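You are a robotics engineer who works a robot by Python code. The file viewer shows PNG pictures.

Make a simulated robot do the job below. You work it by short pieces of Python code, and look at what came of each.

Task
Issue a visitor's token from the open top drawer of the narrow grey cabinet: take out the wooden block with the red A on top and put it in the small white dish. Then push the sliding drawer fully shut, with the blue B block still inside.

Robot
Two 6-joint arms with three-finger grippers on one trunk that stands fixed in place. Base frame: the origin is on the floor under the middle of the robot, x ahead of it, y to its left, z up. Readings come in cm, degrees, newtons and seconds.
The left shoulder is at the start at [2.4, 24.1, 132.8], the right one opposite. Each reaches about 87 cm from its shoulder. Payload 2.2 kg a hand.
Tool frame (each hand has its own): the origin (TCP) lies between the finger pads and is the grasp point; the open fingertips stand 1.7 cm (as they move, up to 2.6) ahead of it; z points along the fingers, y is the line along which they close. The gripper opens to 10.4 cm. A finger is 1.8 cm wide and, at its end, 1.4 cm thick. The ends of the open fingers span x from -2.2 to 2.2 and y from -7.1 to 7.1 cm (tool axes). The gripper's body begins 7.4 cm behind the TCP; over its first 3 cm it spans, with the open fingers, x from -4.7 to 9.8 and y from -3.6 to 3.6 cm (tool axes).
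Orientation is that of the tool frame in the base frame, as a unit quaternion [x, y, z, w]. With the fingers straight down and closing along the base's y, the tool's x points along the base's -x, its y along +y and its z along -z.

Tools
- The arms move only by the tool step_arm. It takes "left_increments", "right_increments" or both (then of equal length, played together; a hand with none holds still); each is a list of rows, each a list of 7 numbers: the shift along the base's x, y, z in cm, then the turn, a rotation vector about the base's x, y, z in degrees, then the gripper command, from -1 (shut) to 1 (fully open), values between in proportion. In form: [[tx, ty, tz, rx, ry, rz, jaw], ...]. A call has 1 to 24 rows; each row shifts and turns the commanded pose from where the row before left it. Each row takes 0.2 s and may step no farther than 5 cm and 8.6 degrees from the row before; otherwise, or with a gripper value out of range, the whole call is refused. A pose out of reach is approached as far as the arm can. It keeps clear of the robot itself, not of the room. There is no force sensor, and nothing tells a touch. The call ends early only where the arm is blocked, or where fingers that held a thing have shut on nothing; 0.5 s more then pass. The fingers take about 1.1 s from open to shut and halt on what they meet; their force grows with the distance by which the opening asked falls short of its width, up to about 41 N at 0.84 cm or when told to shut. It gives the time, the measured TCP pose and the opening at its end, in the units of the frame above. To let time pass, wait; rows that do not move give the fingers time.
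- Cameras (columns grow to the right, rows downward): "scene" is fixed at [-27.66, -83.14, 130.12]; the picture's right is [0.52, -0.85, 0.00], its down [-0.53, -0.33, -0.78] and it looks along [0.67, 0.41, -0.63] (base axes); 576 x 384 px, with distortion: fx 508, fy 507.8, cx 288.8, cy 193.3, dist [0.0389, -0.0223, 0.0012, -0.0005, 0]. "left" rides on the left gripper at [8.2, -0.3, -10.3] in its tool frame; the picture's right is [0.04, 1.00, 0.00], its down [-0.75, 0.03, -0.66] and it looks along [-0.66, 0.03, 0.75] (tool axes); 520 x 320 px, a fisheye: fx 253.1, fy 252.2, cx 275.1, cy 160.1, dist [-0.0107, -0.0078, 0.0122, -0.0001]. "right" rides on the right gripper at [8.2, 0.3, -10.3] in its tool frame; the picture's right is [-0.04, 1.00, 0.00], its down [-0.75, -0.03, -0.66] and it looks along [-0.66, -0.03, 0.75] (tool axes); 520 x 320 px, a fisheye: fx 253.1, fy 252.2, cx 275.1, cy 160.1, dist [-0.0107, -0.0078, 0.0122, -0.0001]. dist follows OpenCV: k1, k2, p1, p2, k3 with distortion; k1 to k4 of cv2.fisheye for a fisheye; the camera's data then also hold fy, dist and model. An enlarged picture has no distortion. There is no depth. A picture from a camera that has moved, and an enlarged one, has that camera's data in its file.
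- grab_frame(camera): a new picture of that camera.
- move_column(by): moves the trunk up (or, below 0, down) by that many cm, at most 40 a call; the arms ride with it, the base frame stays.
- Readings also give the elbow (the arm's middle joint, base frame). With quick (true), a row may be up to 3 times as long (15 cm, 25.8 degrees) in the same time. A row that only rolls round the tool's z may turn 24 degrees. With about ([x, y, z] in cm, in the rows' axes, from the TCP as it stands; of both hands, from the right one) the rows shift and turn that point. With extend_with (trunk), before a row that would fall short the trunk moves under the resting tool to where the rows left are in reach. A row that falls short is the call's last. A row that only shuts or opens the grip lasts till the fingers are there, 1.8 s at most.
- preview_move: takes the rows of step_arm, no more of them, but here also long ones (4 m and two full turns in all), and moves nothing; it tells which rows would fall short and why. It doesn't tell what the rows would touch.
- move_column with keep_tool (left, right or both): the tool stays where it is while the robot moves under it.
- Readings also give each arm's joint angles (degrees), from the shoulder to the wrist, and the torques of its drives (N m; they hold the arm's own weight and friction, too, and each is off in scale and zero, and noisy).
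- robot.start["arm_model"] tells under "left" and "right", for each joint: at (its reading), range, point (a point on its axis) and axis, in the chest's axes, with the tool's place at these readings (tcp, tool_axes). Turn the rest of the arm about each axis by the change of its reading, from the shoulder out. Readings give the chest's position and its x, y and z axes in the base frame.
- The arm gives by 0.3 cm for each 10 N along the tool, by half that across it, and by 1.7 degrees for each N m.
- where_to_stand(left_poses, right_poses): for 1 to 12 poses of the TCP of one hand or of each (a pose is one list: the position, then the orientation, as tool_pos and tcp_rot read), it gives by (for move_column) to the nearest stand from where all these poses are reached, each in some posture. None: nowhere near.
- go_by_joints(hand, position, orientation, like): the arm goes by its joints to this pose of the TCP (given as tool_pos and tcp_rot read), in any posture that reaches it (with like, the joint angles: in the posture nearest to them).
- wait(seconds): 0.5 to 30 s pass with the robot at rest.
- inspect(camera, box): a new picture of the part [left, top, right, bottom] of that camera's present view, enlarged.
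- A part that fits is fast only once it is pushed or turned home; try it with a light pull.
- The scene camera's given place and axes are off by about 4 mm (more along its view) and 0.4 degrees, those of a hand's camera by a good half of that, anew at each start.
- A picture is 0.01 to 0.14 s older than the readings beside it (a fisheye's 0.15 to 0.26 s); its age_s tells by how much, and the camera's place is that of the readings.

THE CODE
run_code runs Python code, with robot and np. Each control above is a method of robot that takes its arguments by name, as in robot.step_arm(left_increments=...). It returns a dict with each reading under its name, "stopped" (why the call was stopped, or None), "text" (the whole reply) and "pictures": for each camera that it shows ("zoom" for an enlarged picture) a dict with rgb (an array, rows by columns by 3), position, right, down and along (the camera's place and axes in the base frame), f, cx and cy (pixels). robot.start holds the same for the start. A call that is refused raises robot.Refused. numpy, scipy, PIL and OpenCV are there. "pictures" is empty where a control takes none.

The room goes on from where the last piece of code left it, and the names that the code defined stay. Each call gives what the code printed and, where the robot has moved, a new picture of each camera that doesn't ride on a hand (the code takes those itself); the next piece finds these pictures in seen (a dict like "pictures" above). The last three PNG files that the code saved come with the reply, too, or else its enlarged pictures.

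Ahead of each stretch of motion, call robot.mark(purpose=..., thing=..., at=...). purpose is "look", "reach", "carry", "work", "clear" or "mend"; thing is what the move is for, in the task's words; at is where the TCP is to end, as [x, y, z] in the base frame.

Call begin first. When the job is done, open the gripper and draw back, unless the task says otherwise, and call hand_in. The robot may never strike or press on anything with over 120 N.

Request:
begin()

```text
The code runs in /workdir/runs/start0.
time: 0.0
left_tool_pos: [50.11, 24.05, 92.27]
left_tcp_rot: [0.0, 1.0, 0.001, 0.0]
left_width: 10.41
left_joint angles: [26.5, 0.0, 0.0, 88.7, 0.0, -114.4, 0.0]
left_joint torques: [16.05, -0.53, -2.67, 6.06, -0.14, 0.3, -0.27]
left_elbow: [19.98, 24.17, 103.34]
right_tool_pos: [18.35, -72.21, 80.52]
right_tcp_rot: [0.0, 1.0, 0.001, 0.0]
right_width: 10.41
right_joint angles: [-31.3, 69.7, 0.0, 63.4, 88.2, -52.5, -31.9]
right_joint torques: [1.77, 17.2, -0.03, -1.24, 0.13, -0.25, 0.02]
right_elbow: [-1.31, -56.17, 121.28]
trunk travel left (down, up): [-52.1, 22.1]
chest position: [0.34, -0.02, 132.86]
chest axes: [[0.9999, -0.0002, -0.0154], [0.0002, 1.0, 0.0002], [0.0154, -0.0002, 0.9999]]
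at 0 s; pictures: scene
```

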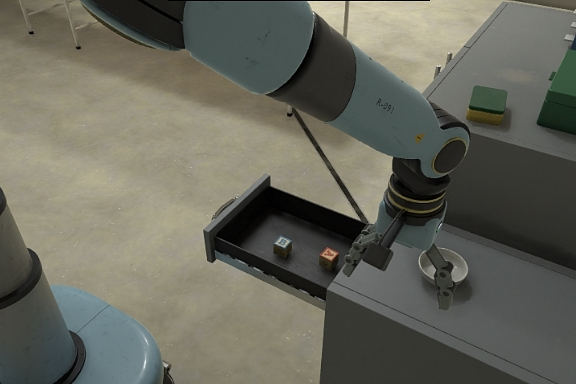

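```python
import json
from PIL import Image
print({k:v for k,v in robot.start.items() if k not in('pictures','text')})
for k,p in robot.start['pictures'].items(): print(k,{a:b for a,b in p.items() if a!='rgb'})
z=robot.inspect(camera='scene',box=[190,160,390,320])
print(z['text']); 
zs1=z['pictures']['zoom'];print({a:b for a,b in zs1.items() if a!='rgb'}, zs1['rgb'].shape)
Image.fromarray(zs1['rgb']).save('z1.png')
r=robot.grab_frame(camera='right');R0=r['pictures']['right'];print({a:b for a,b in R0.items() if a!='rgb'})
Image.fromarray(R0['rgb']).resize((1040,640),Image.LANCZOS).save('r0.png')
r=robot.grab_frame(camera='left');L0=r['pictures']['left']
Image.fromarray(L0['rgb']).resize((1040,640),Image.LANCZOS).save('l0.png')
```

```text
{'stopped': None, 'time': 0.0, 'left_tool_pos': [50.11, 24.05, 92.27], 'left_tcp_rot': [0.0, 1.0, 0.001, 0.0], 'left_width': 10.41, 'left_joint angles': [26.5, 0.0, 0.0, 88.7, 0.0, -114.4, 0.0], 'left_joint torques': [16.05, -0.53, -2.67, 6.06, -0.14, 0.3, -0.27], 'left_elbow': [19.98, 24.17, 103.34], 'right_tool_pos': [18.35, -72.21, 80.52], 'right_tcp_rot': [0.0, 1.0, 0.001, 0.0], 'right_width': 10.41, 'right_joint angles': [-31.3, 69.7, 0.0, 63.4, 88.2, -52.5, -31.9], 'right_joint torques': [1.77, 17.2, -0.03, -1.24, 0.13, -0.25, 0.02], 'right_elbow': [-1.31, -56.17, 121.28], 'trunk travel left (down, up)': [-52.1, 22.1], 'chest position': [0.34, -0.02, 132.86], 'chest axes': [[0.9999, -0.0002, -0.0154], [0.0002, 1.0, 0.0002], [0.0154, -0.0002, 0.9999]], 'arm_model': {'left': {'at': [26.55, 0.01, 0.0, 88.72, 0.01, -114.4, 0.02], 'range': [[-66.0, 170.0], [-23.0, 147.0], [0.0, 0.0], [2.0, 144.0], [-164.0, 164.0], [-115.0, 115.0], [-172.0, 172.0]], 'point': [[1.97, 17.05, 0.02], [1.97, 24.15, 0.02], [6.57, 24.15, -9.19], [20.03, 24.15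, -29.32], [30.5, 24.15, -27.74], [49.98, 24.15, -18.54], [50.06, 24.15, -24.04]], 'axis': [[0.0, -1.0, 0.0002], [0.8945, 0.0001, 0.4471], [0.0, 0.0, 0.0], [0.0001, -1.0, 0.0], [-0.9042, -0.0001, -0.4271], [0.0, -1.0, 0.0002], [-0.0154, 0.0002, 0.9999]], 'slides': [False, False, False, False, False, False, False], 'tcp': [50.3, 24.15, -39.75], 'tool_axes': [[-0.9999, -0.0004, -0.0154], [-0.0004, 1.0, -0.0002], [0.0154, -0.0002, -0.9999]]}, 'right': {'at': [-31.31, 69.73, 0.0, 63.42, 88.24, -52.52, -31.86], 'range': [[-66.0, 170.0], [-23.0, 147.0], [0.0, 0.0], [2.0, 144.0], [-164.0, 164.0], [-115.0, 115.0], [-172.0, 172.0]], 'point': [[1.97, -16.99, 0.03], [1.97, -24.09, 0.03], [0.11, -33.75, -3.02], [-1.61, -56.29, -11.7], [3.67, -63.1, -17.85], [18.4, -72.14, -30.71], [18.49, -72.15, -36.21]], 'axis': [[0.0, -1.0, 0.0002], [-0.8545, 0.0001, 0.5194], [0.0, 0.0, 0.0], [0.4872, -0.3463, 0.8017], [0.6837, -0.4198, -0.5969], [-0.5281, -0.8492, -0.0076], [0.0163, -0.0012, -0.9999]], 'slides': [False, False, False, False, False, False, False], 'tcp': [18.74, -72.17, -51.93], 'tool_axes': [[-0.9999, 0.0003, -0.0163], [0.0004, 1.0, -0.0012], [0.0163, -0.0012, -0.9999]]}}}
scene {'position': array([-27.66, -83.14, 130.12]), 'right': array([ 0.5199, -0.8542,  0.    ]), 'down': array([-0.5342, -0.3251, -0.7803]), 'along': array([ 0.6666,  0.4057, -0.6254]), 'f': 508.0, 'cx': 288.8, 'cy': 193.3, 'fy': 507.8, 'dist': array([ 0.0389, -0.0223,  0.0012, -0.0005,  0.    ]), 'model': 'radial', 'age_s': 0.068}
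right {'position': array([ 10.2 , -71.91,  90.79]), 'right': array([0.0404, 0.9992, 0.    ]), 'down': array([ 0.754 , -0.0305,  0.6562]), 'along': array([ 0.6557, -0.0265, -0.7546]), 'f': 253.1, 'cx': 275.1, 'cy': 160.1, 'fy': 252.2, 'dist': array([-0.0107, -0.0078,  0.0122, -0.0001]), 'model': 'fisheye', 'age_s': 0.197}
left {'position': array([ 42.01,  23.64, 102.62]), 'right': array([-4.060e-02,  9.992e-01,  2.000e-04]), 'down': array([0.7537, 0.0305, 0.6564]), 'along': array([ 0.6559,  0.0269, -0.7544]), 'f': 253.1, 'cx': 275.1, 'cy': 160.1, 'fy': 252.2, 'dist': array([-0.0107, -0.0078,  0.0122, -0.0001]), 'model': 'fisheye', 'age_s': 0.222}
2.40 times; it has an f, cx and cy of its own
{'position': array([-27.66, -83.14, 130.12]), 'right': array([ 0.5199, -0.8542,  0.    ]), 'down': array([-0.5342, -0.3251, -0.7803]), 'along': array([ 0.6666,  0.4057, -0.6254]), 'f': 1221.6, 'cx': 285.0, 'cy': 80.1, 'age_s': 0.068} (384, 576, 3)
{'position': array([ 10.2 , -71.91,  90.79]), 'right': array([0.0404, 0.9992, 0.    ]), 'down': array([ 0.754 , -0.0305,  0.6562]), 'along': array([ 0.6557, -0.0265, -0.7546]), 'f': 253.1, 'cx': 275.1, 'cy': 160.1, 'fy': 252.2, 'dist': array([-0.0107, -0.0078,  0.0122, -0.0001]), 'model': 'fisheye', 'age_s': 0.197}
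at 0 s; pictures: z1.png, r0.png, l0.png
```

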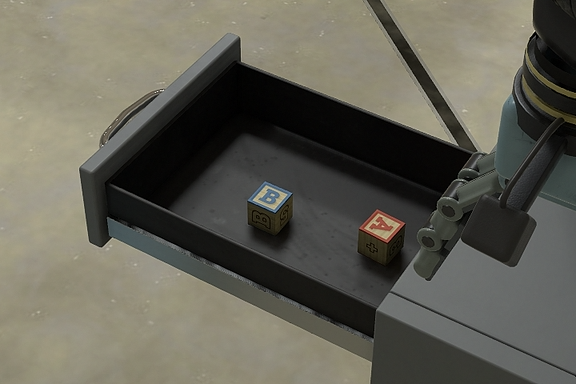

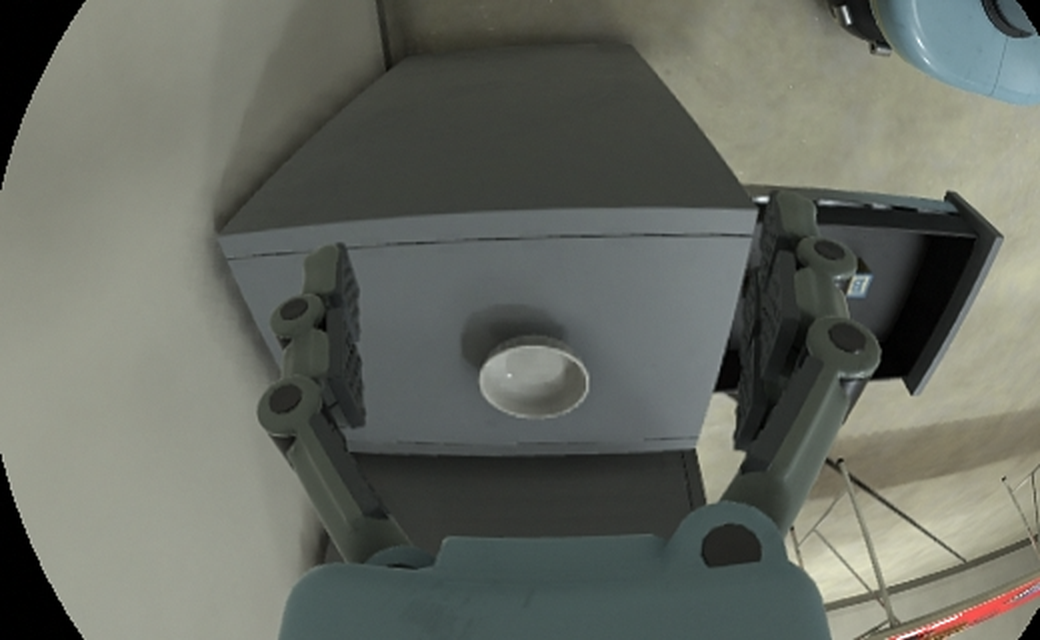

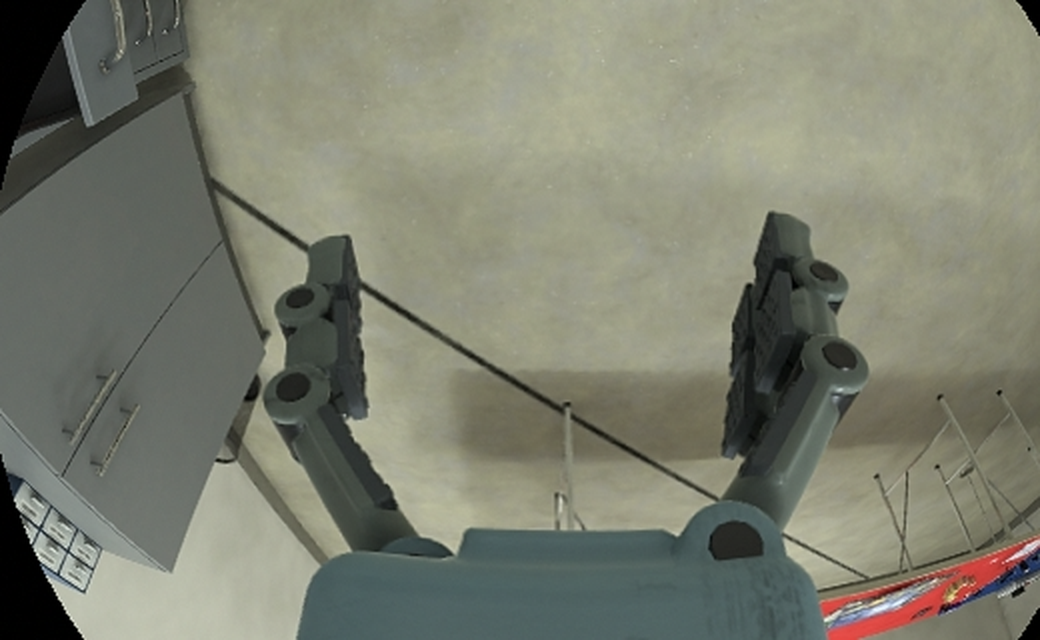

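```python
import cv2
def ray(p,u,v):
    m=p.get('model')
    K=np.array([[p['f'],0,p['cx']],[0,p.get('fy',p['f']),p['cy']],[0,0,1.]])
    pt=np.array([[[u,v]]],float)
    if m=='fisheye': x,y=cv2.fisheye.undistortPoints(pt,K,np.array(p['dist'],float).reshape(4,1))[0,0]
    elif m=='radial': x,y=cv2.undistortPoints(pt,K,np.array(p['dist'],float))[0,0]
    else: x,y=(u-p['cx'])/p['f'],(v-p['cy'])/p['f']
    d=np.array(p['right'])*x+np.array(p['down'])*y+np.array(p['along'])
    return np.array(p['position'],float),d/np.linalg.norm(d)
def proj(p,X):
    X=np.array(X,float)-p['position']
    c=np.array([X@p['right'],X@p['down'],X@p['along']])
    m=p.get('model')
    K=np.array([[p['f'],0,p['cx']],[0,p.get('fy',p['f']),p['cy']],[0,0,1.]])
    if m=='fisheye': return cv2.fisheye.projectPoints(c.reshape(1,1,3),np.zeros(3),np.zeros(3),K,np.array(p['dist'],float).reshape(4,1))[0][0,0]
    if m=='radial': return cv2.projectPoints(c.reshape(1,1,3),np.zeros(3),np.zeros(3),K,np.array(p['dist'],float))[0][0,0]
    return np.array([p['cx']+p['f']*c[0]/c[2],p['cy']+p['f']*c[1]/c[2]])
def tri(*rays):
    A=np.zeros((3,3));b=np.zeros(3)
    for o,d in rays:
        M=np.eye(3)-np.outer(d,d);A+=M;b+=M@o
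    X=np.linalg.solve(A,b)
    return X.round(2),[round(float(np.linalg.norm(np.cross(X-o,d))),2) for o,d in rays]
def onz(p,u,v,z):
    o,d=ray(p,u,v);return (o+d*(z-o[2])/d[2]).round(2)
def zoom(cam,box,name,s=2):
    z=robot.inspect(camera=cam,box=box)['pictures']['zoom']
    h,w=z['rgb'].shape[:2]
    Image.fromarray(z['rgb']).resize((w*s,h*s),Image.LANCZOS).save(name)
    print(name,z['rgb'].shape,z['f'],z['cx'],z['cy'])
    return z
S0=robot.start['pictures']['scene']
zs2=zoom('scene',[260,220,356,284],'a.png')
zs3=zoom('scene',[395,235,491,299],'b.png')
zr1=zoom('right',[350,80,510,210],'c.png')
```

```text
a.png (384, 576, 3) 3051.0 172.6 -160.1
b.png (384, 576, 3) 3054.8 -635.0 -249.2
c.png (520, 520, 3) 461.0 -141.1 304.9
at 0 s; pictures: a.png, b.png, c.png
```

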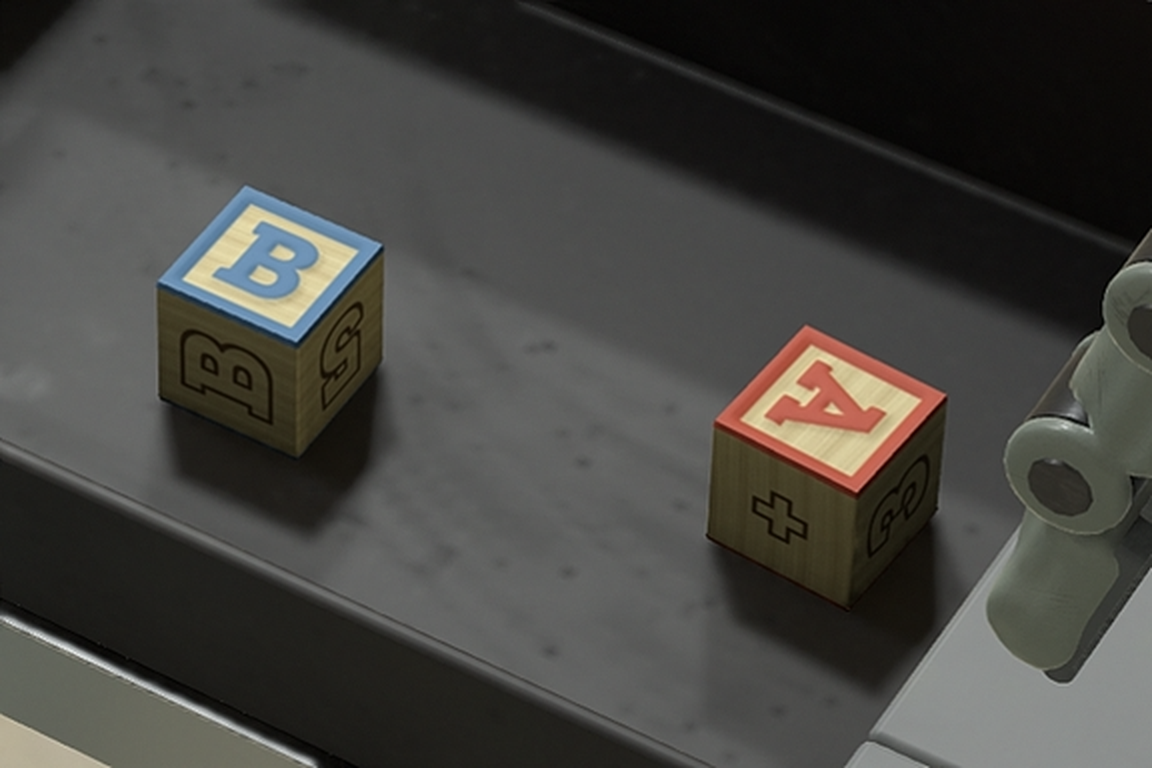

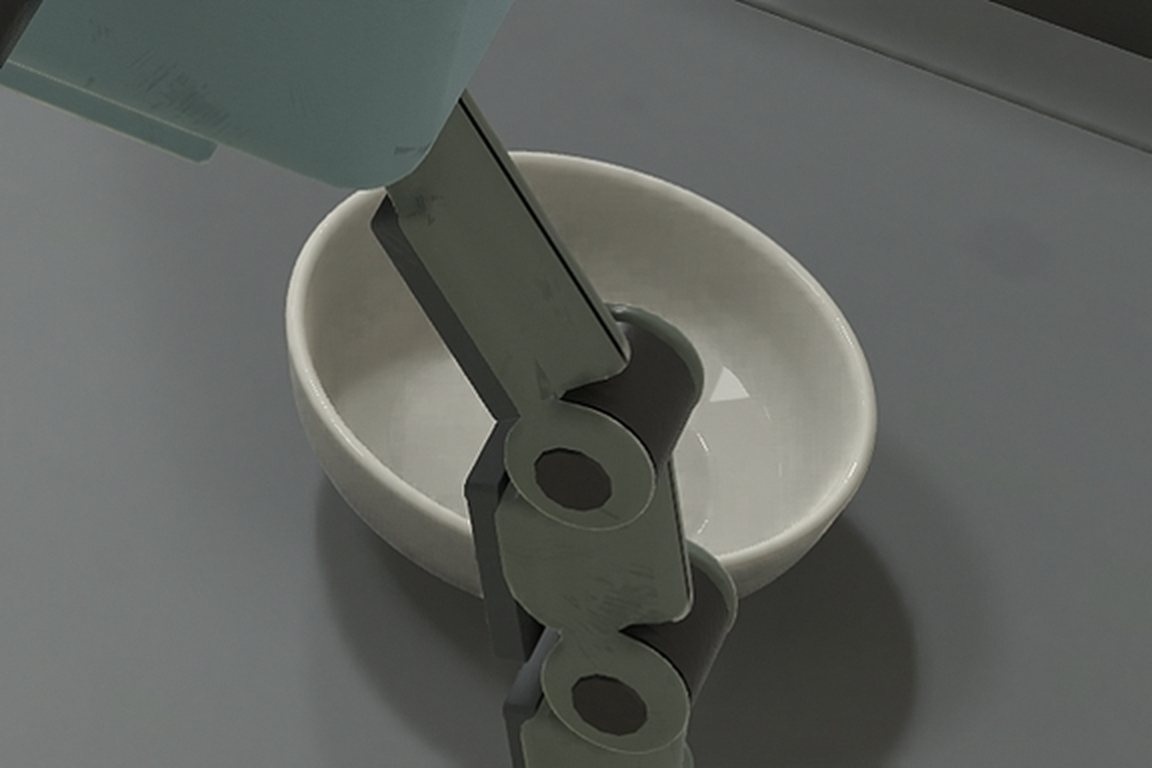

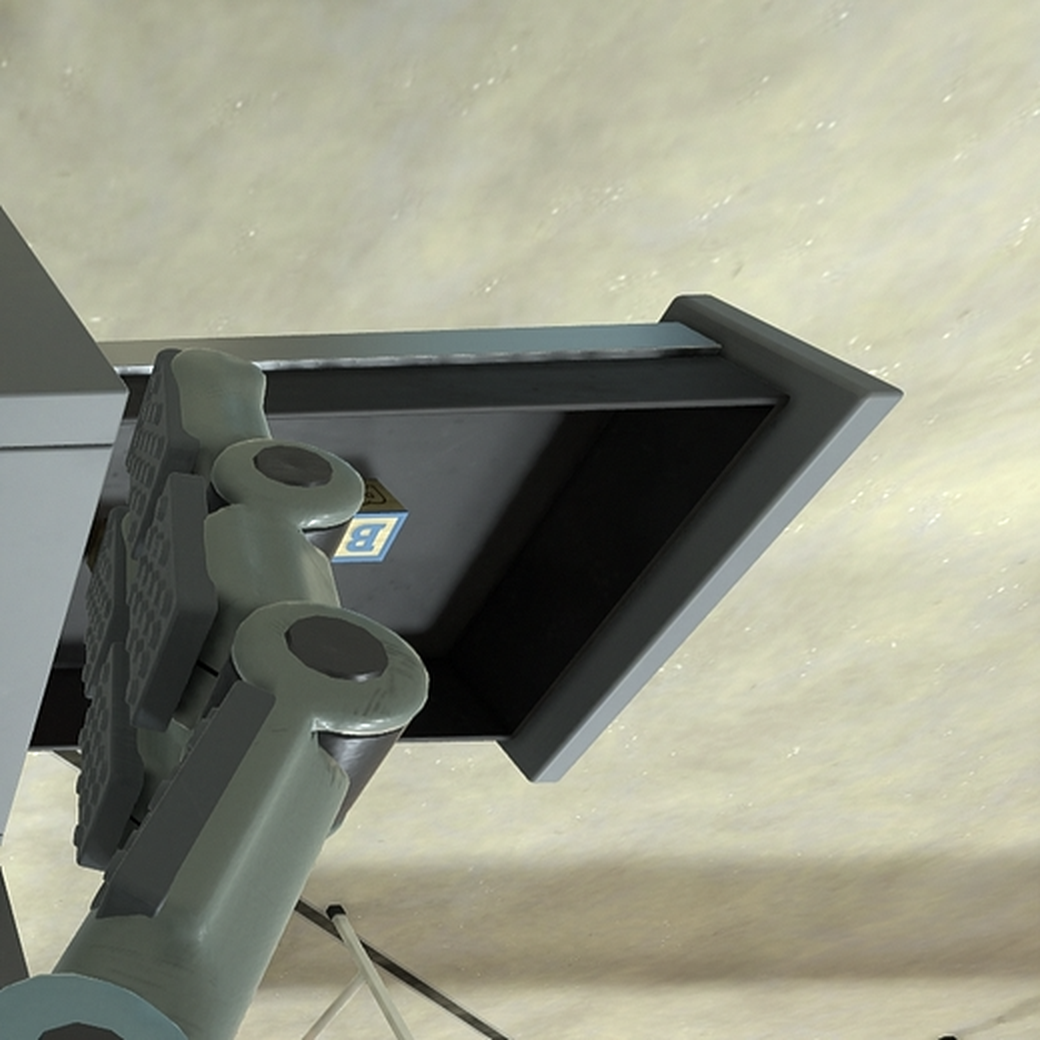

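```python
def h(u,v,s=2): return ((u+0.5)/s-0.5,(v+0.5)/s-0.5)
for n,a,b in [('front top near outer',(zs1,79,168),(902,394)),('front top far outer',(zs1,231,32),(555,781)),('front top near inner',(zs1,92,174),(866,394)),
 ('front bottom near inner',(zs1,102,247),(676,296)),
 ('cab corner',(zs1,377,310),(127,392)),('B near +y',(zs2,*h(158,284)),(407,512)),('B far +y',(zs2,*h(246,185)),(384,561)),('wall near',(zs1,109,183),(783,402)),('wall far',(zs1,240,61),(505,740))]:
    print(n,tri(ray(*a),ray(zr1,*h(*b))))
print('dish',tri(ray(zs3,*h(581,362)),ray(R0,*h(534,381))))
zr2=zoom('right',[227,155,307,220],'a.png')
zl1=zoom('left',[10,0,110,75],'b.png')
zs4=zoom('scene',[300,192,576,384],'c.png')
```

```text
front top near outer (array([ 28.34, -28.64,  59.61]), [0.07, 0.07])
front top far outer (array([ 50.73, -29.32,  59.97]), [0.01, 0.01])
front top near inner (array([ 28.21, -30.14,  59.74]), [0.06, 0.06])
front bottom near inner (array([ 28.22, -30.13,  50.79]), [0.01, 0.01])
cab corner (array([ 26.21, -58.21,  61.38]), [0.01, 0.01])
B near +y (array([ 36.94, -39.94,  54.28]), [0.06, 0.06])
B far +y (array([ 39.5 , -40.19,  54.76]), [0.08, 0.08])
wall near (array([ 29.47, -30.77,  57.99]), [0.06, 0.06])
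wall far (array([ 49.88, -30.89,  57.7 ]), [0.06, 0.06])
dish (array([ 38.03, -74.27,  65.59]), [0.03, 0.03])
a.png (520, 520, 3) 1596.1 313.3 80.4
b.png (520, 520, 3) 301.3 645.9 645.9
c.png (384, 576, 3) 1021.3 -3.9 2.8
at 0 s; pictures: a.png, b.png, c.png
```

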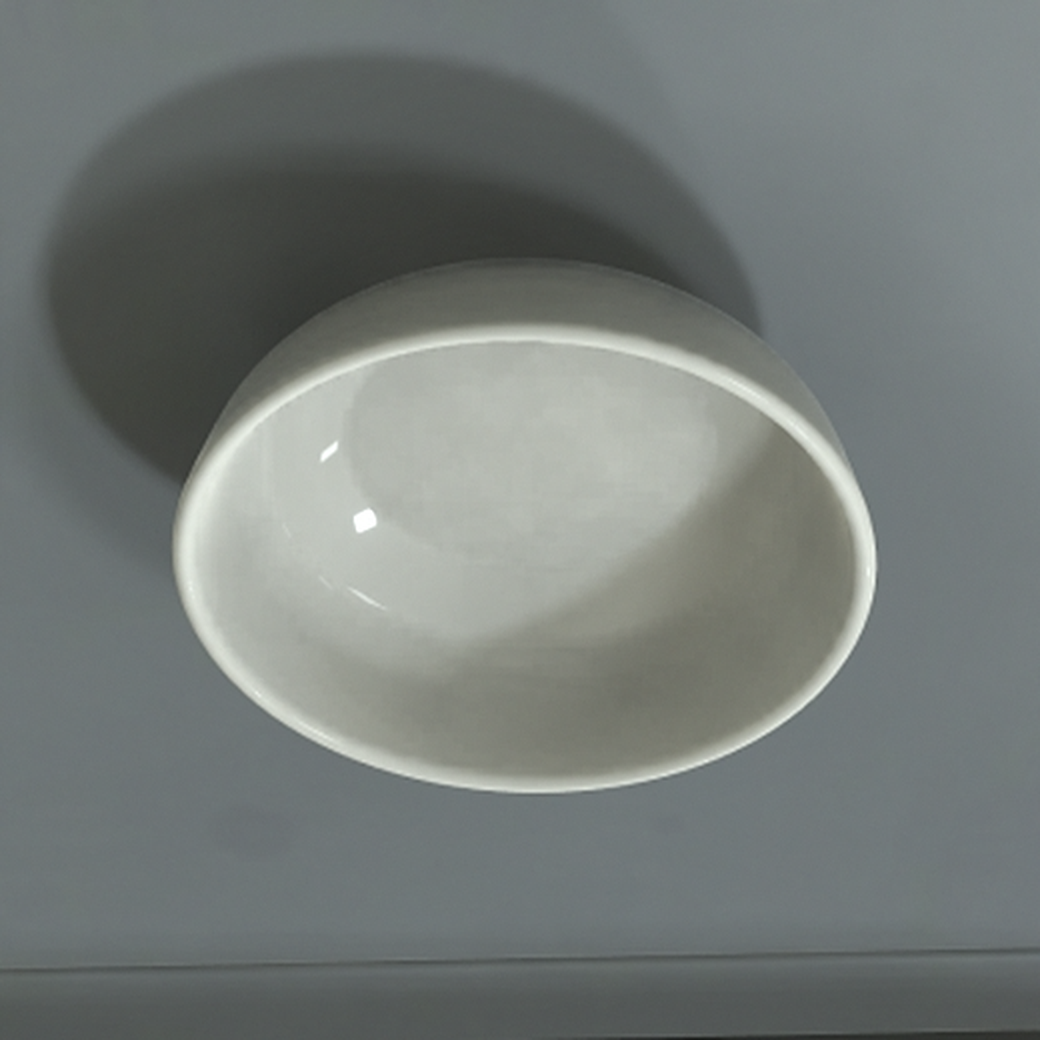

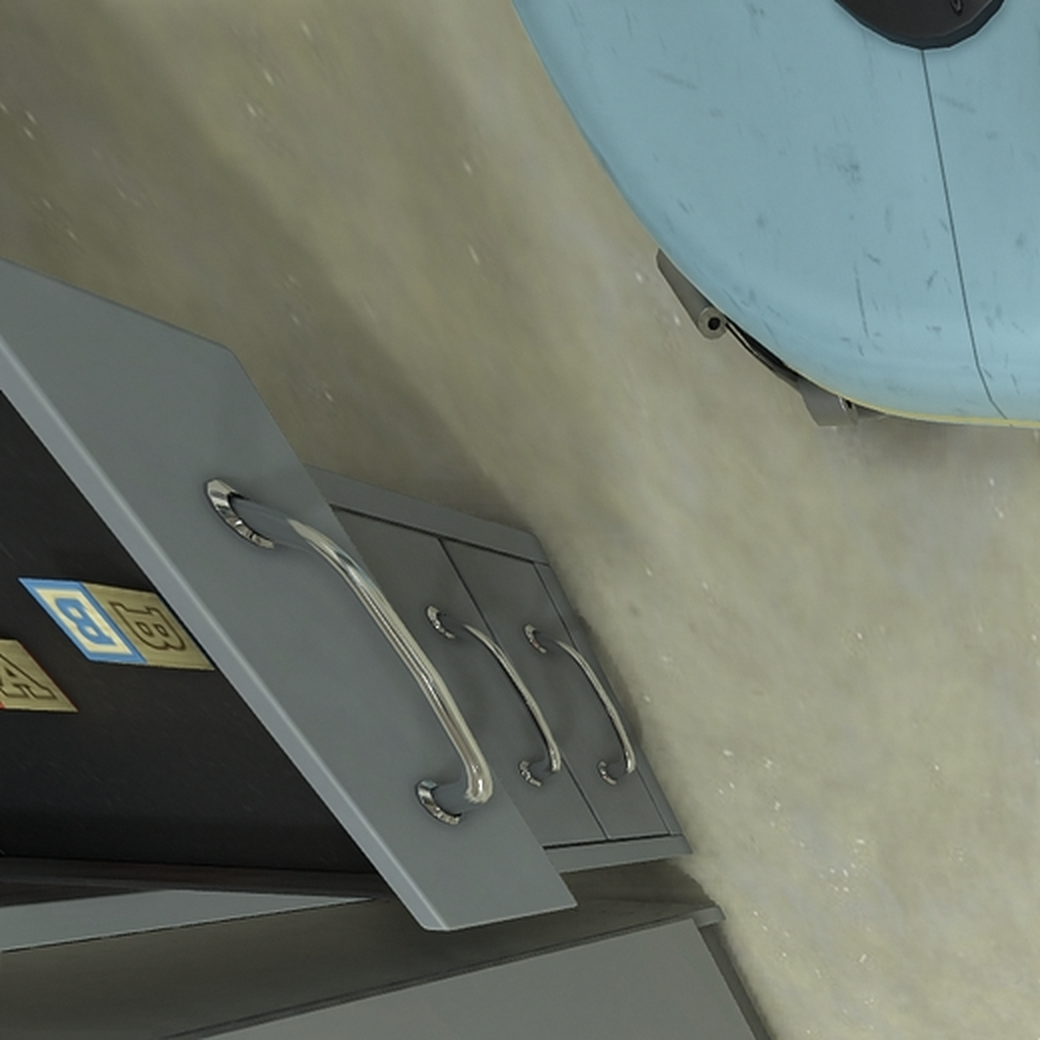

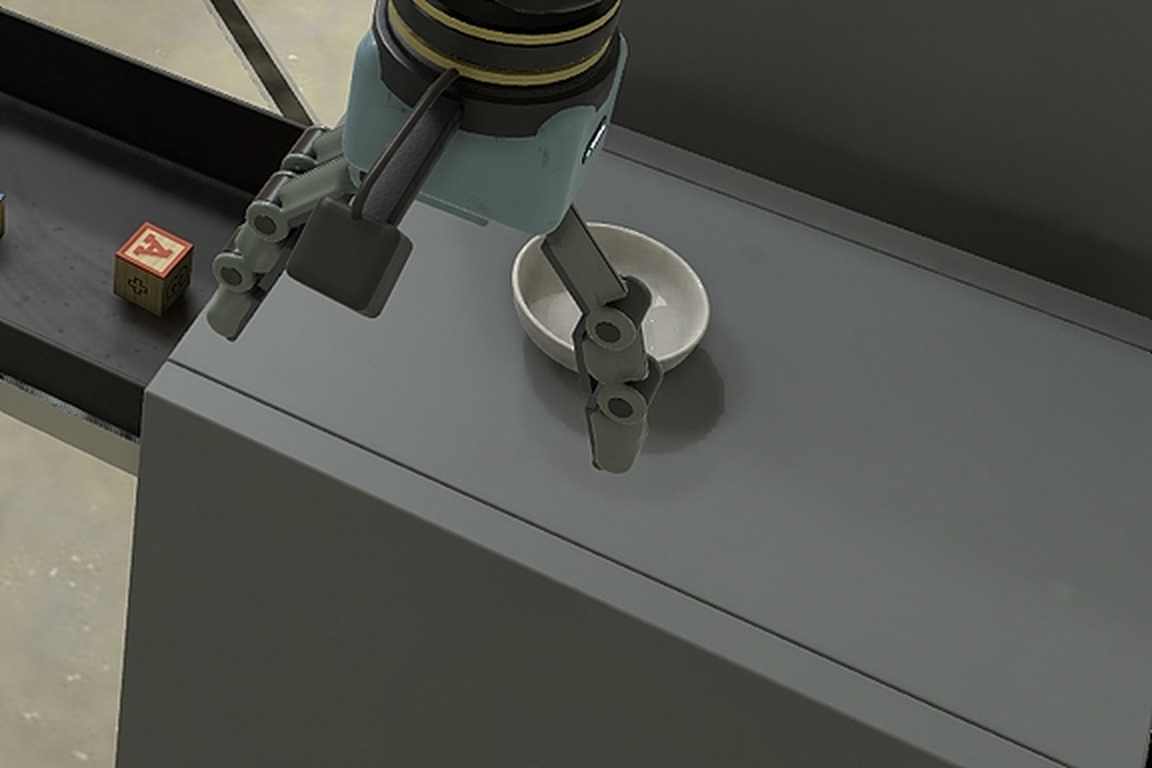

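```python
def R3(*a): return tri(*[ray(p,*q) for p,q in a])
print('front top far outer',R3((zs1,(231,32)),(zr1,h(555,781)),(zl1,h(441,930))))
print('B near+y',R3((zs2,h(158,284)),(zr1,h(407,512)),(zl1,h(83,583))))
print('B far+y',R3((zs2,h(246,185)),(zr1,h(384,561)),(zl1,h(146,664))))
print('B near-y',R3((zs2,h(298,344)),(zl1,h(19,578))))
print('B far-y',R3((zs2,h(384,245)),(zl1,h(88,660))))
print('A bottom near+y',R3((zs2,h(707,538)),(zl1,h(20,641))))
for zt in (54,54.5,55):
  A=[onz(zs2,*h(*q),zt) for q in [(714,422),(806,325),(947,395),(856,494)]]
  print(zt,A,np.mean(A,0),[np.linalg.norm(A[i]-A[i-1]).round(2) for i in range(4)])
for zb in (51,51.5,52):
  print(zb,[onz(zs2,*h(*q),zb) for q in [(707,538),(937,510),(848,608)]])
zl2=zoom('left',[20,0,70,50],'a.png')
zl3=zoom('left',[0,20,140,300],'b.png')
zs5=zoom('scene',[380,0,576,260],'c.png')
```

```text
front top far outer (array([ 51.51, -28.78,  59.48]), [0.16, 0.21, 0.28])
B near+y (array([ 37.09, -39.94,  54.26]), [0.16, 0.09, 0.22])
B far+y (array([ 39.99, -39.94,  54.4 ]), [0.21, 0.16, 0.3])
B near-y (array([ 37.08, -42.94,  54.33]), [0.21, 0.21])
B far-y (array([ 40.01, -42.98,  54.39]), [0.26, 0.26])
A bottom near+y (array([ 39.27, -50.05,  51.42]), [0.25, 0.25])
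54 [array([ 39.24, -49.89,  54.  ]), array([ 42.17, -50.13,  54.  ]), array([ 41.93, -53.04,  54.  ]), array([ 39.  , -52.78,  54.  ])] [ 40.585 -51.46   54.   ] [np.float64(2.9), np.float64(2.94), np.float64(2.92), np.float64(2.94)]
54.5 [array([ 38.8 , -50.11,  54.5 ]), array([ 41.71, -50.35,  54.5 ]), array([ 41.47, -53.24,  54.5 ]), array([ 38.57, -52.98,  54.5 ])] [ 40.1375 -51.67    54.5   ] [np.float64(2.88), np.float64(2.92), np.float64(2.9), np.float64(2.91)]
55 [array([ 38.37, -50.33,  55.  ]), array([ 41.26, -50.57,  55.  ]), array([ 41.01, -53.43,  55.  ]), array([ 38.13, -53.18,  55.  ])] [ 39.6925 -51.8775  55.    ] [np.float64(2.86), np.float64(2.9), np.float64(2.87), np.float64(2.89)]
51 [array([ 39.32, -49.83,  51.  ]), array([ 42.03, -52.99,  51.  ]), array([ 39.14, -52.73,  51.  ])]
51.5 [array([ 38.9 , -50.05,  51.5 ]), array([ 41.59, -53.18,  51.5 ]), array([ 38.72, -52.92,  51.5 ])]
52 [array([ 38.47, -50.26,  52.  ]), array([ 41.15, -53.37,  52.  ]), array([ 38.3 , -53.12,  52.  ])]
a.png (520, 520, 3) 343.9 737.4 737.4
b.png (520, 520, 3) 121.2 259.8 259.8
c.png (384, 576, 3) 753.5 148.1 285.1
at 0 s; pictures: a.png, b.png, c.png
```

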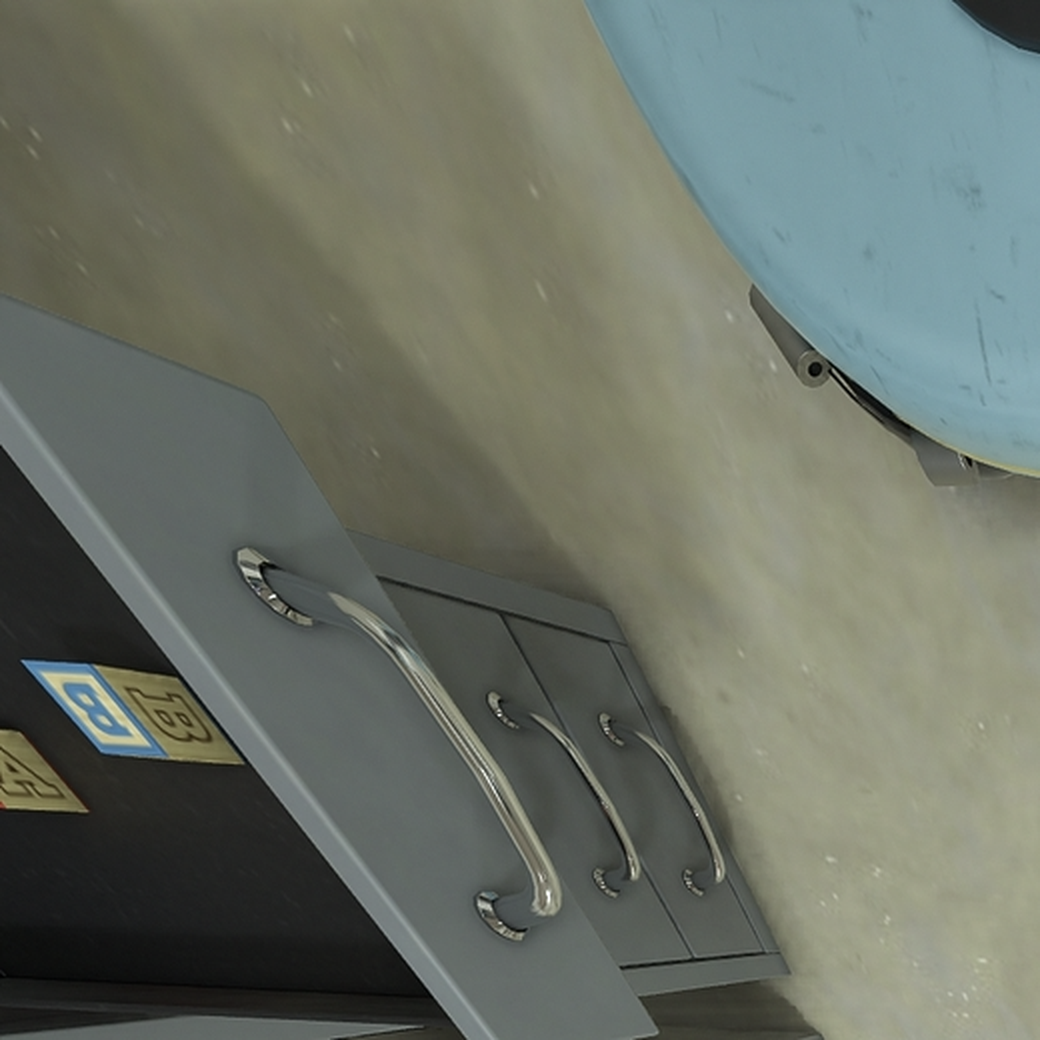

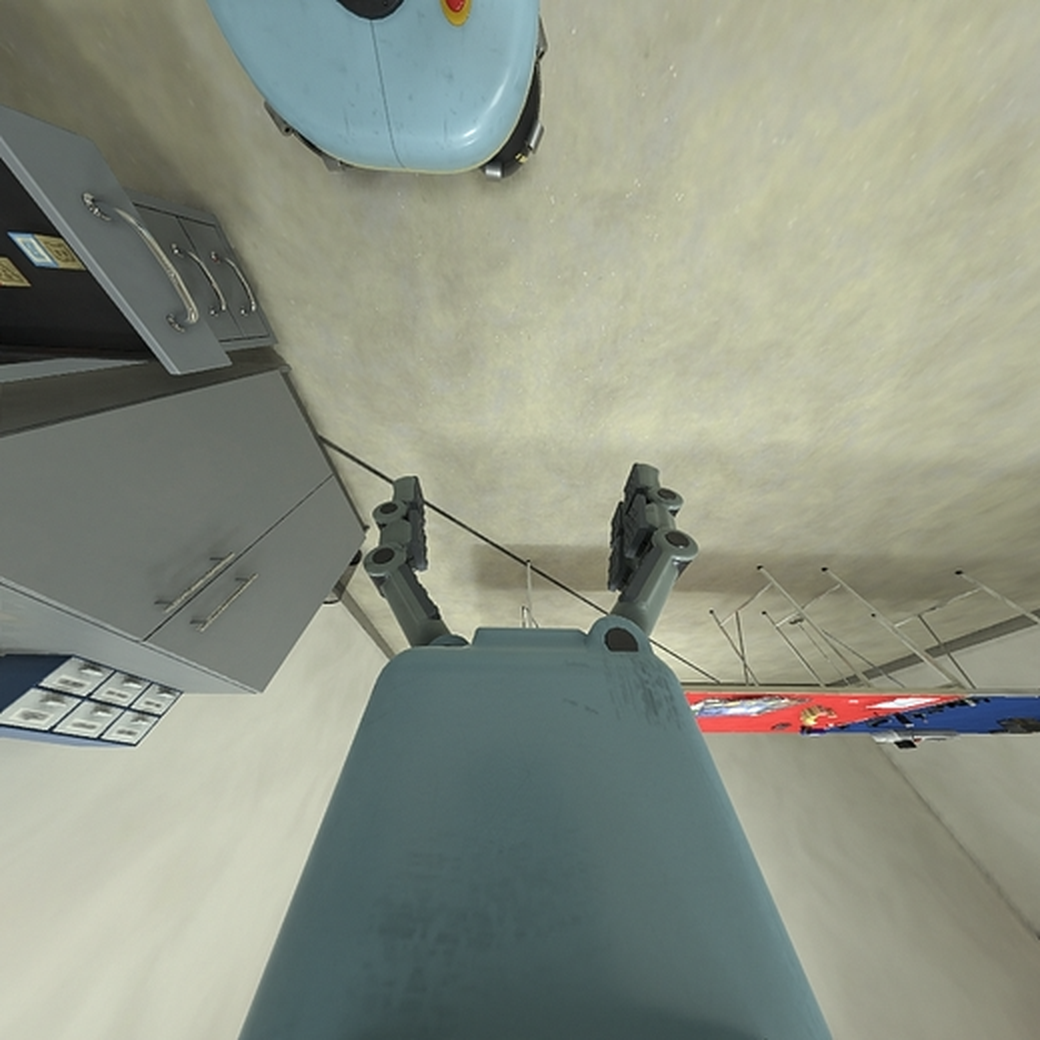

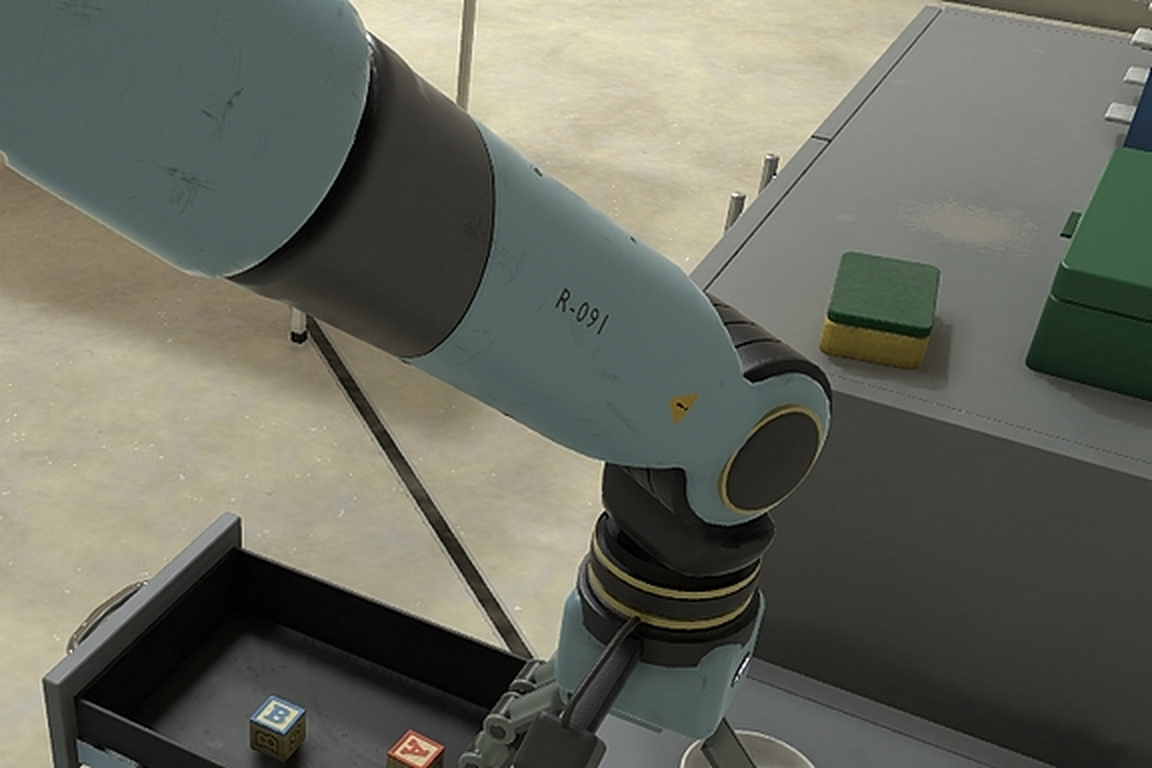

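```python
from scipy.optimize import least_squares
from scipy.spatial.transform import Rotation as Rot
rim_r=[(173,555),(877,565),(525,323),(530,794),(250,410),(790,415),(260,712),(800,706),(380,345),(670,345)]
rim_s=[(286,315),(877,410),(530,151),(700,197),(800,272),(330,208),(855,340)]
def res(v):
    out=[]
    for p,pts in((zr2,rim_r),(zs3,rim_s)):
        for q in pts:
            o,d=ray(p,*h(*q));X=o+d*(v[2]-o[2])/d[2];out.append(np.hypot(X[0]-v[0],X[1]-v[1])-v[3])
    return out
s=least_squares(res,[38,-74,65,4.1]);print(s.x.round(2),np.round(s.fun,2))
for zf in (61.5,62,62.5):
    print(zf,[onz(zr2,*h(*q),zf) for q in [(350,440),(720,445),(535,570)]])
for zf in (61.3,62,63):
    print('outer low',zf,onz(zr2,*h(530,258),zf))
print('cab top',[onz(R0,*h(*q),61.3) for q in [(757,208),(697,449),(218,235),(350,452)]])
print('cab top scene',[onz(zs4,*h(*q),61.3) for q in [(146,390),(168,360),(612,124),(1150,318),(940,767),(280,225)]])
def quat(yaw,tilt=0):
    # tilt about base x (fingers toward -y when negative)
    return (Rot.from_euler('x',tilt,degrees=True)*Rot.from_euler('z',yaw,degrees=True)*Rot.from_quat([0,1,0,0]))
for t in(0,-30,-45): print(t,quat(-90,t).as_matrix().round(2).T)
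qg=quat(-94.7).as_quat().tolist()
for t in (0,-30,-45,-60):
    qp=quat(-90,t).as_quat().tolist()
    print(t,robot.where_to_stand(right_poses=[[40.3,-51.5,54.5]+qg,[40.3,-51.5,73]+qg,[38,-74.3,73]+qg,[38,-74.3,66]+qg,[40,-20,66]+qp,[40,-20,55]+qp,[40,-56,55]+qp])['text'])
```

```text
[ 37.36 -74.2   66.59   3.95] [-0.02  0.06 -0.02  0.05 -0.05 -0.05  0.04  0.04 -0.07  0.01  0.07  0.19
 -0.09 -0.11 -0.12  0.01  0.05]
61.5 [array([ 40.36, -76.78,  61.5 ]), array([ 40.65, -71.92,  61.5 ]), array([ 43.01, -74.5 ,  61.5 ])]
62 [array([ 39.85, -76.7 ,  62.  ]), array([ 40.13, -71.92,  62.  ]), array([ 42.45, -74.45,  62.  ])]
62.5 [array([ 39.33, -76.61,  62.5 ]), array([ 39.61, -71.92,  62.5 ]), array([ 41.89, -74.41,  62.5 ])]
outer low 61.3 [ 37.39 -74.23  61.3 ]
outer low 62 [ 36.74 -74.18  62.  ]
outer low 63 [ 35.82 -74.1   63.  ]
cab top [array([ 26.06, -58.3 ,  61.3 ]), array([ 54.56, -58.16,  61.3 ]), array([ 25.82, -98.7 ,  61.3 ]), array([ 54.32, -96.02,  61.3 ])]
cab top scene [array([ 26.29, -58.14,  61.3 ]), array([ 28.32, -58.16,  61.3 ]), array([ 53.78, -70.01,  61.3 ]), array([ 53.64, -94.96,  61.3 ]), array([ 25.58, -91.52,  61.3 ]), array([ 38.58, -58.8 ,  61.3 ])]
0 [[-0.  1.  0.]
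 [ 1.  0.  0.]
 [ 0.  0. -1.]]
-30 [[-0.    0.87 -0.5 ]
 [ 1.    0.   -0.  ]
 [ 0.   -0.5  -0.87]]
-45 [[-0.    0.71 -0.71]
 [ 1.    0.   -0.  ]
 [ 0.   -0.71 -0.71]]
0 by: None
-30 by: None
-45 by: None
-60 by: None
at 0 s; pictures: scene
```

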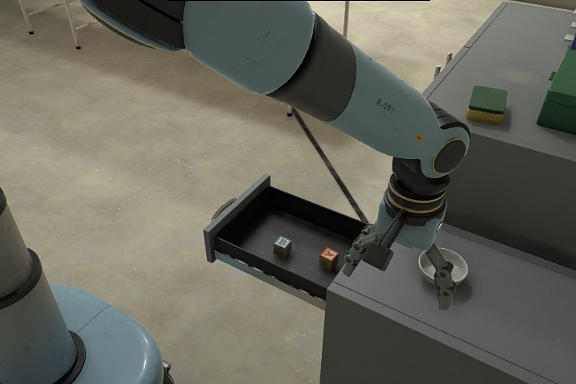

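```python
def wts(p): return robot.where_to_stand(right_poses=p)['text']
q0=quat(-4.7).as_quat().tolist()
for P in ([40.3,-51.5,54.5],[40.3,-51.5,73],[40,-74.3,73],[40,-74.3,65]):
    print(P,wts([P+qg]),wts([P+q0]))
for t in (0,-15,-30,-45,-60):
    qp=quat(-90,t).as_quat().tolist()
    print(t,[wts([P+qp]) for P in ([40,-20,66],[40,-20,55],[40,-56,55])])
```

```text
[40.3, -51.5, 54.5] by: -30.0 by: -30.0
[40.3, -51.5, 73] by: -20.0 by: -20.0
[40, -74.3, 73] by: -30.0 by: -30.0
[40, -74.3, 65] by: -40.0 by: -40.0
0 ['by: -10.0', 'by: -20.0', 'by: -30.0']
-15 ['by: None', 'by: None', 'by: -30.0']
-30 ['by: None', 'by: None', 'by: -30.0']
-45 ['by: None', 'by: None', 'by: -30.0']
-60 ['by: None', 'by: None', 'by: -30.0']
at 0 s; pictures: scene
```

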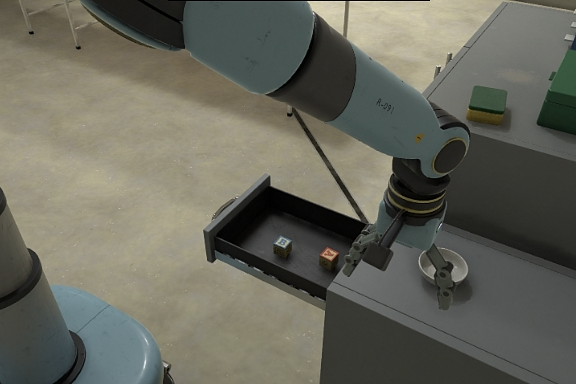

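```python
qp=quat(-90,0).as_quat().tolist()
print(wts([[40.3,-51.5,54.5]+qg,[40.3,-51.5,73]+qg,[40,-74.3,73]+qg,[40,-74.3,65]+qg,[40,-20,68]+qp,[40,-20,55]+qp,[40,-56,55]+qp]))
AM=robot.start['arm_model']['right']
def fk(q,cp,cA):
    T=np.eye(4);pts=[]
    for i in range(7):
        p=np.array(AM['point'][i]);a=np.array(AM['axis'][i])
        pts.append((T@np.r_[p,1])[:3])
        if np.linalg.norm(a)<.5: continue
        R=Rot.from_rotvec(a/np.linalg.norm(a)*np.radians(q[i]-AM['at'][i])).as_matrix()
        M=np.eye(4);M[:3,:3]=R;M[:3,3]=p-R@p;T=T@M
    C=np.array(cA).T
    return C@(T@np.r_[AM['tcp'],1])[:3]+cp, C@T[:3,:3]@np.array(AM['tool_axes']).T,[C@p+cp for p in pts]
idx=[0,1,3,4,5,6];rng=np.array(AM['range'])[idx]
def ik(P,R,q0,cp,cA):
    def f(x):
        q=np.zeros(7);q[idx]=x;p,r,_=fk(q,cp,cA)
        return np.r_[p-P,Rot.from_matrix(r@R.as_matrix().T).as_rotvec()*30]
    s=least_squares(f,np.clip(np.array(q0)[idx],rng[:,0]+.01,rng[:,1]-.01),bounds=(rng[:,0],rng[:,1]))
    q=np.zeros(7);q[idx]=s.x
    return q,np.linalg.norm(s.fun)
cp0=np.array(robot.start['chest position']);cA0=robot.start['chest axes']
print(fk(AM['at'],cp0,cA0)[0])
for dz in (0,-10,-20,-30,-35,-40):
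    print('dz',dz)
    q=AM['at']
    for P in ([30,-60,80],[40.3,-51.5,90],[40.3,-51.5,80],[40.3,-51.5,66],[40.3,-51.5,54.5],[40,-74.3,73],[40,-74.3,65],[40,-20,68],[40,-20,55],[40,-54,55]):
        q,e=ik(np.array(P),quat(-92),q,cp0+[0,0,dz],cA0);print('  ',P,q.round(0),round(e,1))
print(robot.preview_move(right_increments=[[22,20.7,0,0,0,-94.7,0]])['text'])
```

```text
by: None
[ 18.26397  -72.183362  80.632163]
dz 0
   [30, -60, 80] [-10.  54.   0.  78.  57. -72.  81.] 0.0
   [40.3, -51.5, 90] [  9.  46.   0.  88.  46. -97.  91.] 0.0
   [40.3, -51.5, 80] [ 10.  36.   0.  74.  36. -86.  82.] 0.0
   [40.3, -51.5, 66] [ 25.  26.   0.  29.  27. -59.  66.] 0.0
   [40.3, -51.5, 54.5] [ 28.  21.   0.  11.  28. -38.  61.] 7.0
   [40, -74.3, 73] [ 37.  43.   0.  11.  38. -56.  43.] 6.4
   [40, -74.3, 65] [ 32.  39.   0.  11.  40. -47.  44.] 10.5
   [40, -20, 68] [ 42.  -4.   0.   2.  -5. -50.  98.] 7.4
   [40, -20, 55] [ 29.  -3.   0.  11.  -5. -38.  97.] 1.7
   [40, -54, 55] [ 28.  23.   0.  11.  30. -39.  58.] 7.4
dz -10
   [30, -60, 80] [-29.  82.   0.  92.  81. -60.  94.] 0.0
   [40.3, -51.5, 90] [  13.   55.    0.   97.   57. -106.   98.] 0.0
   [40.3, -51.5, 80] [  9.  46.   0.  88.  46. -97.  91.] 0.0
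   [40.3, -51.5, 66] [ 12.  33.   0.  65.  33. -80.  79.] 0.0
   [40.3, -51.5, 54.5] [ 34.  24.   0.  11.  27. -50.  60.] 0.1
   [40, -74.3, 73] [ 46.  47.   0.  11.  33. -67.  42.] 2.3
   [40, -74.3, 65] [ 39.  43.   0.  11.  37. -58.  43.] 5.5
   [40, -20, 68] [ 51.  -5.   0.   2.  -4. -66.  98.] 13.3
   [40, -20, 55] [ 40.  -4.   0.   2.  -5. -46.  98.] 5.4
   [40, -54, 55] [ 34.  27.   0.  11.  29. -50.  57.] 0.6
dz -20
   [30, -60, 80] [-21.  90.   0.  92.  90. -72.  94.] 4.0
   [40.3, -51.5, 90] [-26. 119.   0. 101. 114. -59. 103.] 0.0
   [40.3, -51.5, 80] [-45. 125.   0.  97. 118. -41. 101.] 0.0
   [40.3, -51.5, 66] [-66. 132.   0.  92. 127. -20.  97.] 3.6
   [40.3, -51.5, 54.5] [-66. 124.   0.  97. 103. -15. 114.] 13.8
   [40, -74.3, 73] [-66. 118.   0.  58. 151. -43.  53.] 4.4
   [40, -74.3, 65] [-66. 115.   0.  67. 144. -32.  58.] 9.3
   [40, -20, 68] [-63. 147.   0. 120. 164.   7.  78.] 14.7
   [40, -20, 55] [-66. 147.   0. 118. 164.   7.  77.] 20.9
   [40, -54, 55] [-66. 122.   0.  95. 107. -16. 107.] 13.2
dz -30
   [30, -60, 80] [ -2.  90.   0.  92.  90. -93.  94.] 5.8
   [40.3, -51.5, 90] [-13. 122.   0.  99. 120. -71. 100.] 0.0
   [40.3, -51.5, 80] [-26. 119.   0. 101. 114. -59. 103.] 0.0
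   [40.3, -51.5, 66] [-53. 128.   0.  94. 123. -33.  98.] 0.0
   [40.3, -51.5, 54.5] [-66. 131.   0.  93. 124. -19.  99.] 4.9
   [40, -74.3, 73] [-65. 122.   0.  45. 157. -61.  48.] 0.0
   [40, -74.3, 65] [-66. 119.   0.  56. 153. -46.  52.] 3.3
   [40, -20, 68] [-47. 147.   0. 129.  81.  -9. 166.] 12.5
   [40, -20, 55] [-66. 147.   0. 119. 164.   9.  77.] 15.5
   [40, -54, 55] [-66. 128.   0.  90. 127. -21.  93.] 4.5
dz -35
   [30, -60, 80] [   7.   90.    0.   92.   91. -102.   94.] 5.7
   [40.3, -51.5, 90] [-10. 126.   0.  96. 125. -76.  97.] 0.0
   [40.3, -51.5, 80] [-18. 120.   0. 100. 116. -66. 102.] 0.0
   [40.3, -51.5, 66] [-43. 124.   0.  98. 117. -42. 102.] 0.0
   [40.3, -51.5, 54.5] [-66. 134.   0.  89. 135. -23.  91.] 0.6
   [40, -74.3, 73] [-55. 120.   0.  47. 147. -65.  52.] 0.0
   [40, -74.3, 65] [-66. 121.   0.  49. 156. -55.  49.] 1.0
   [40, -20, 68] [-38. 147.   0. 131. 107. -13. 142.] 11.9
   [40, -20, 55] [-58. 147.   0. 121.  71.  -3. 172.] 14.3
   [40, -54, 55] [-66. 131.   0.  86. 138. -26.  85.] 0.3
dz -40
   [30, -60, 80] [  16.   90.    0.   92.   91. -111.   94.] 4.9
   [40.3, -51.5, 90] [ -8. 131.   0.  92. 131. -80.  93.] 0.0
   [40.3, -51.5, 80] [-13. 122.   0.  99. 120. -71. 100.] 0.0
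   [40.3, -51.5, 66] [-33. 121.   0. 100. 114. -52. 103.] 0.0
   [40.3, -51.5, 54.5] [-57. 130.   0.  93. 126. -31.  97.] 0.0
   [40, -74.3, 73] [-46. 120.   0.  48. 142. -71.  54.] 0.0
   [40, -74.3, 65] [-61. 121.   0.  46. 153. -62.  50.] 0.0
   [40, -20, 68] [-30. 147.   0. 132. 123. -19. 129.] 11.5
   [40, -20, 55] [-51. 147.   0. 126.  73.  -7. 172.] 13.1
   [40, -54, 55] [-55. 127.   0.  90. 126. -33.  92.] 0.0
every row is in reach
at 0 s; pictures: scene
```

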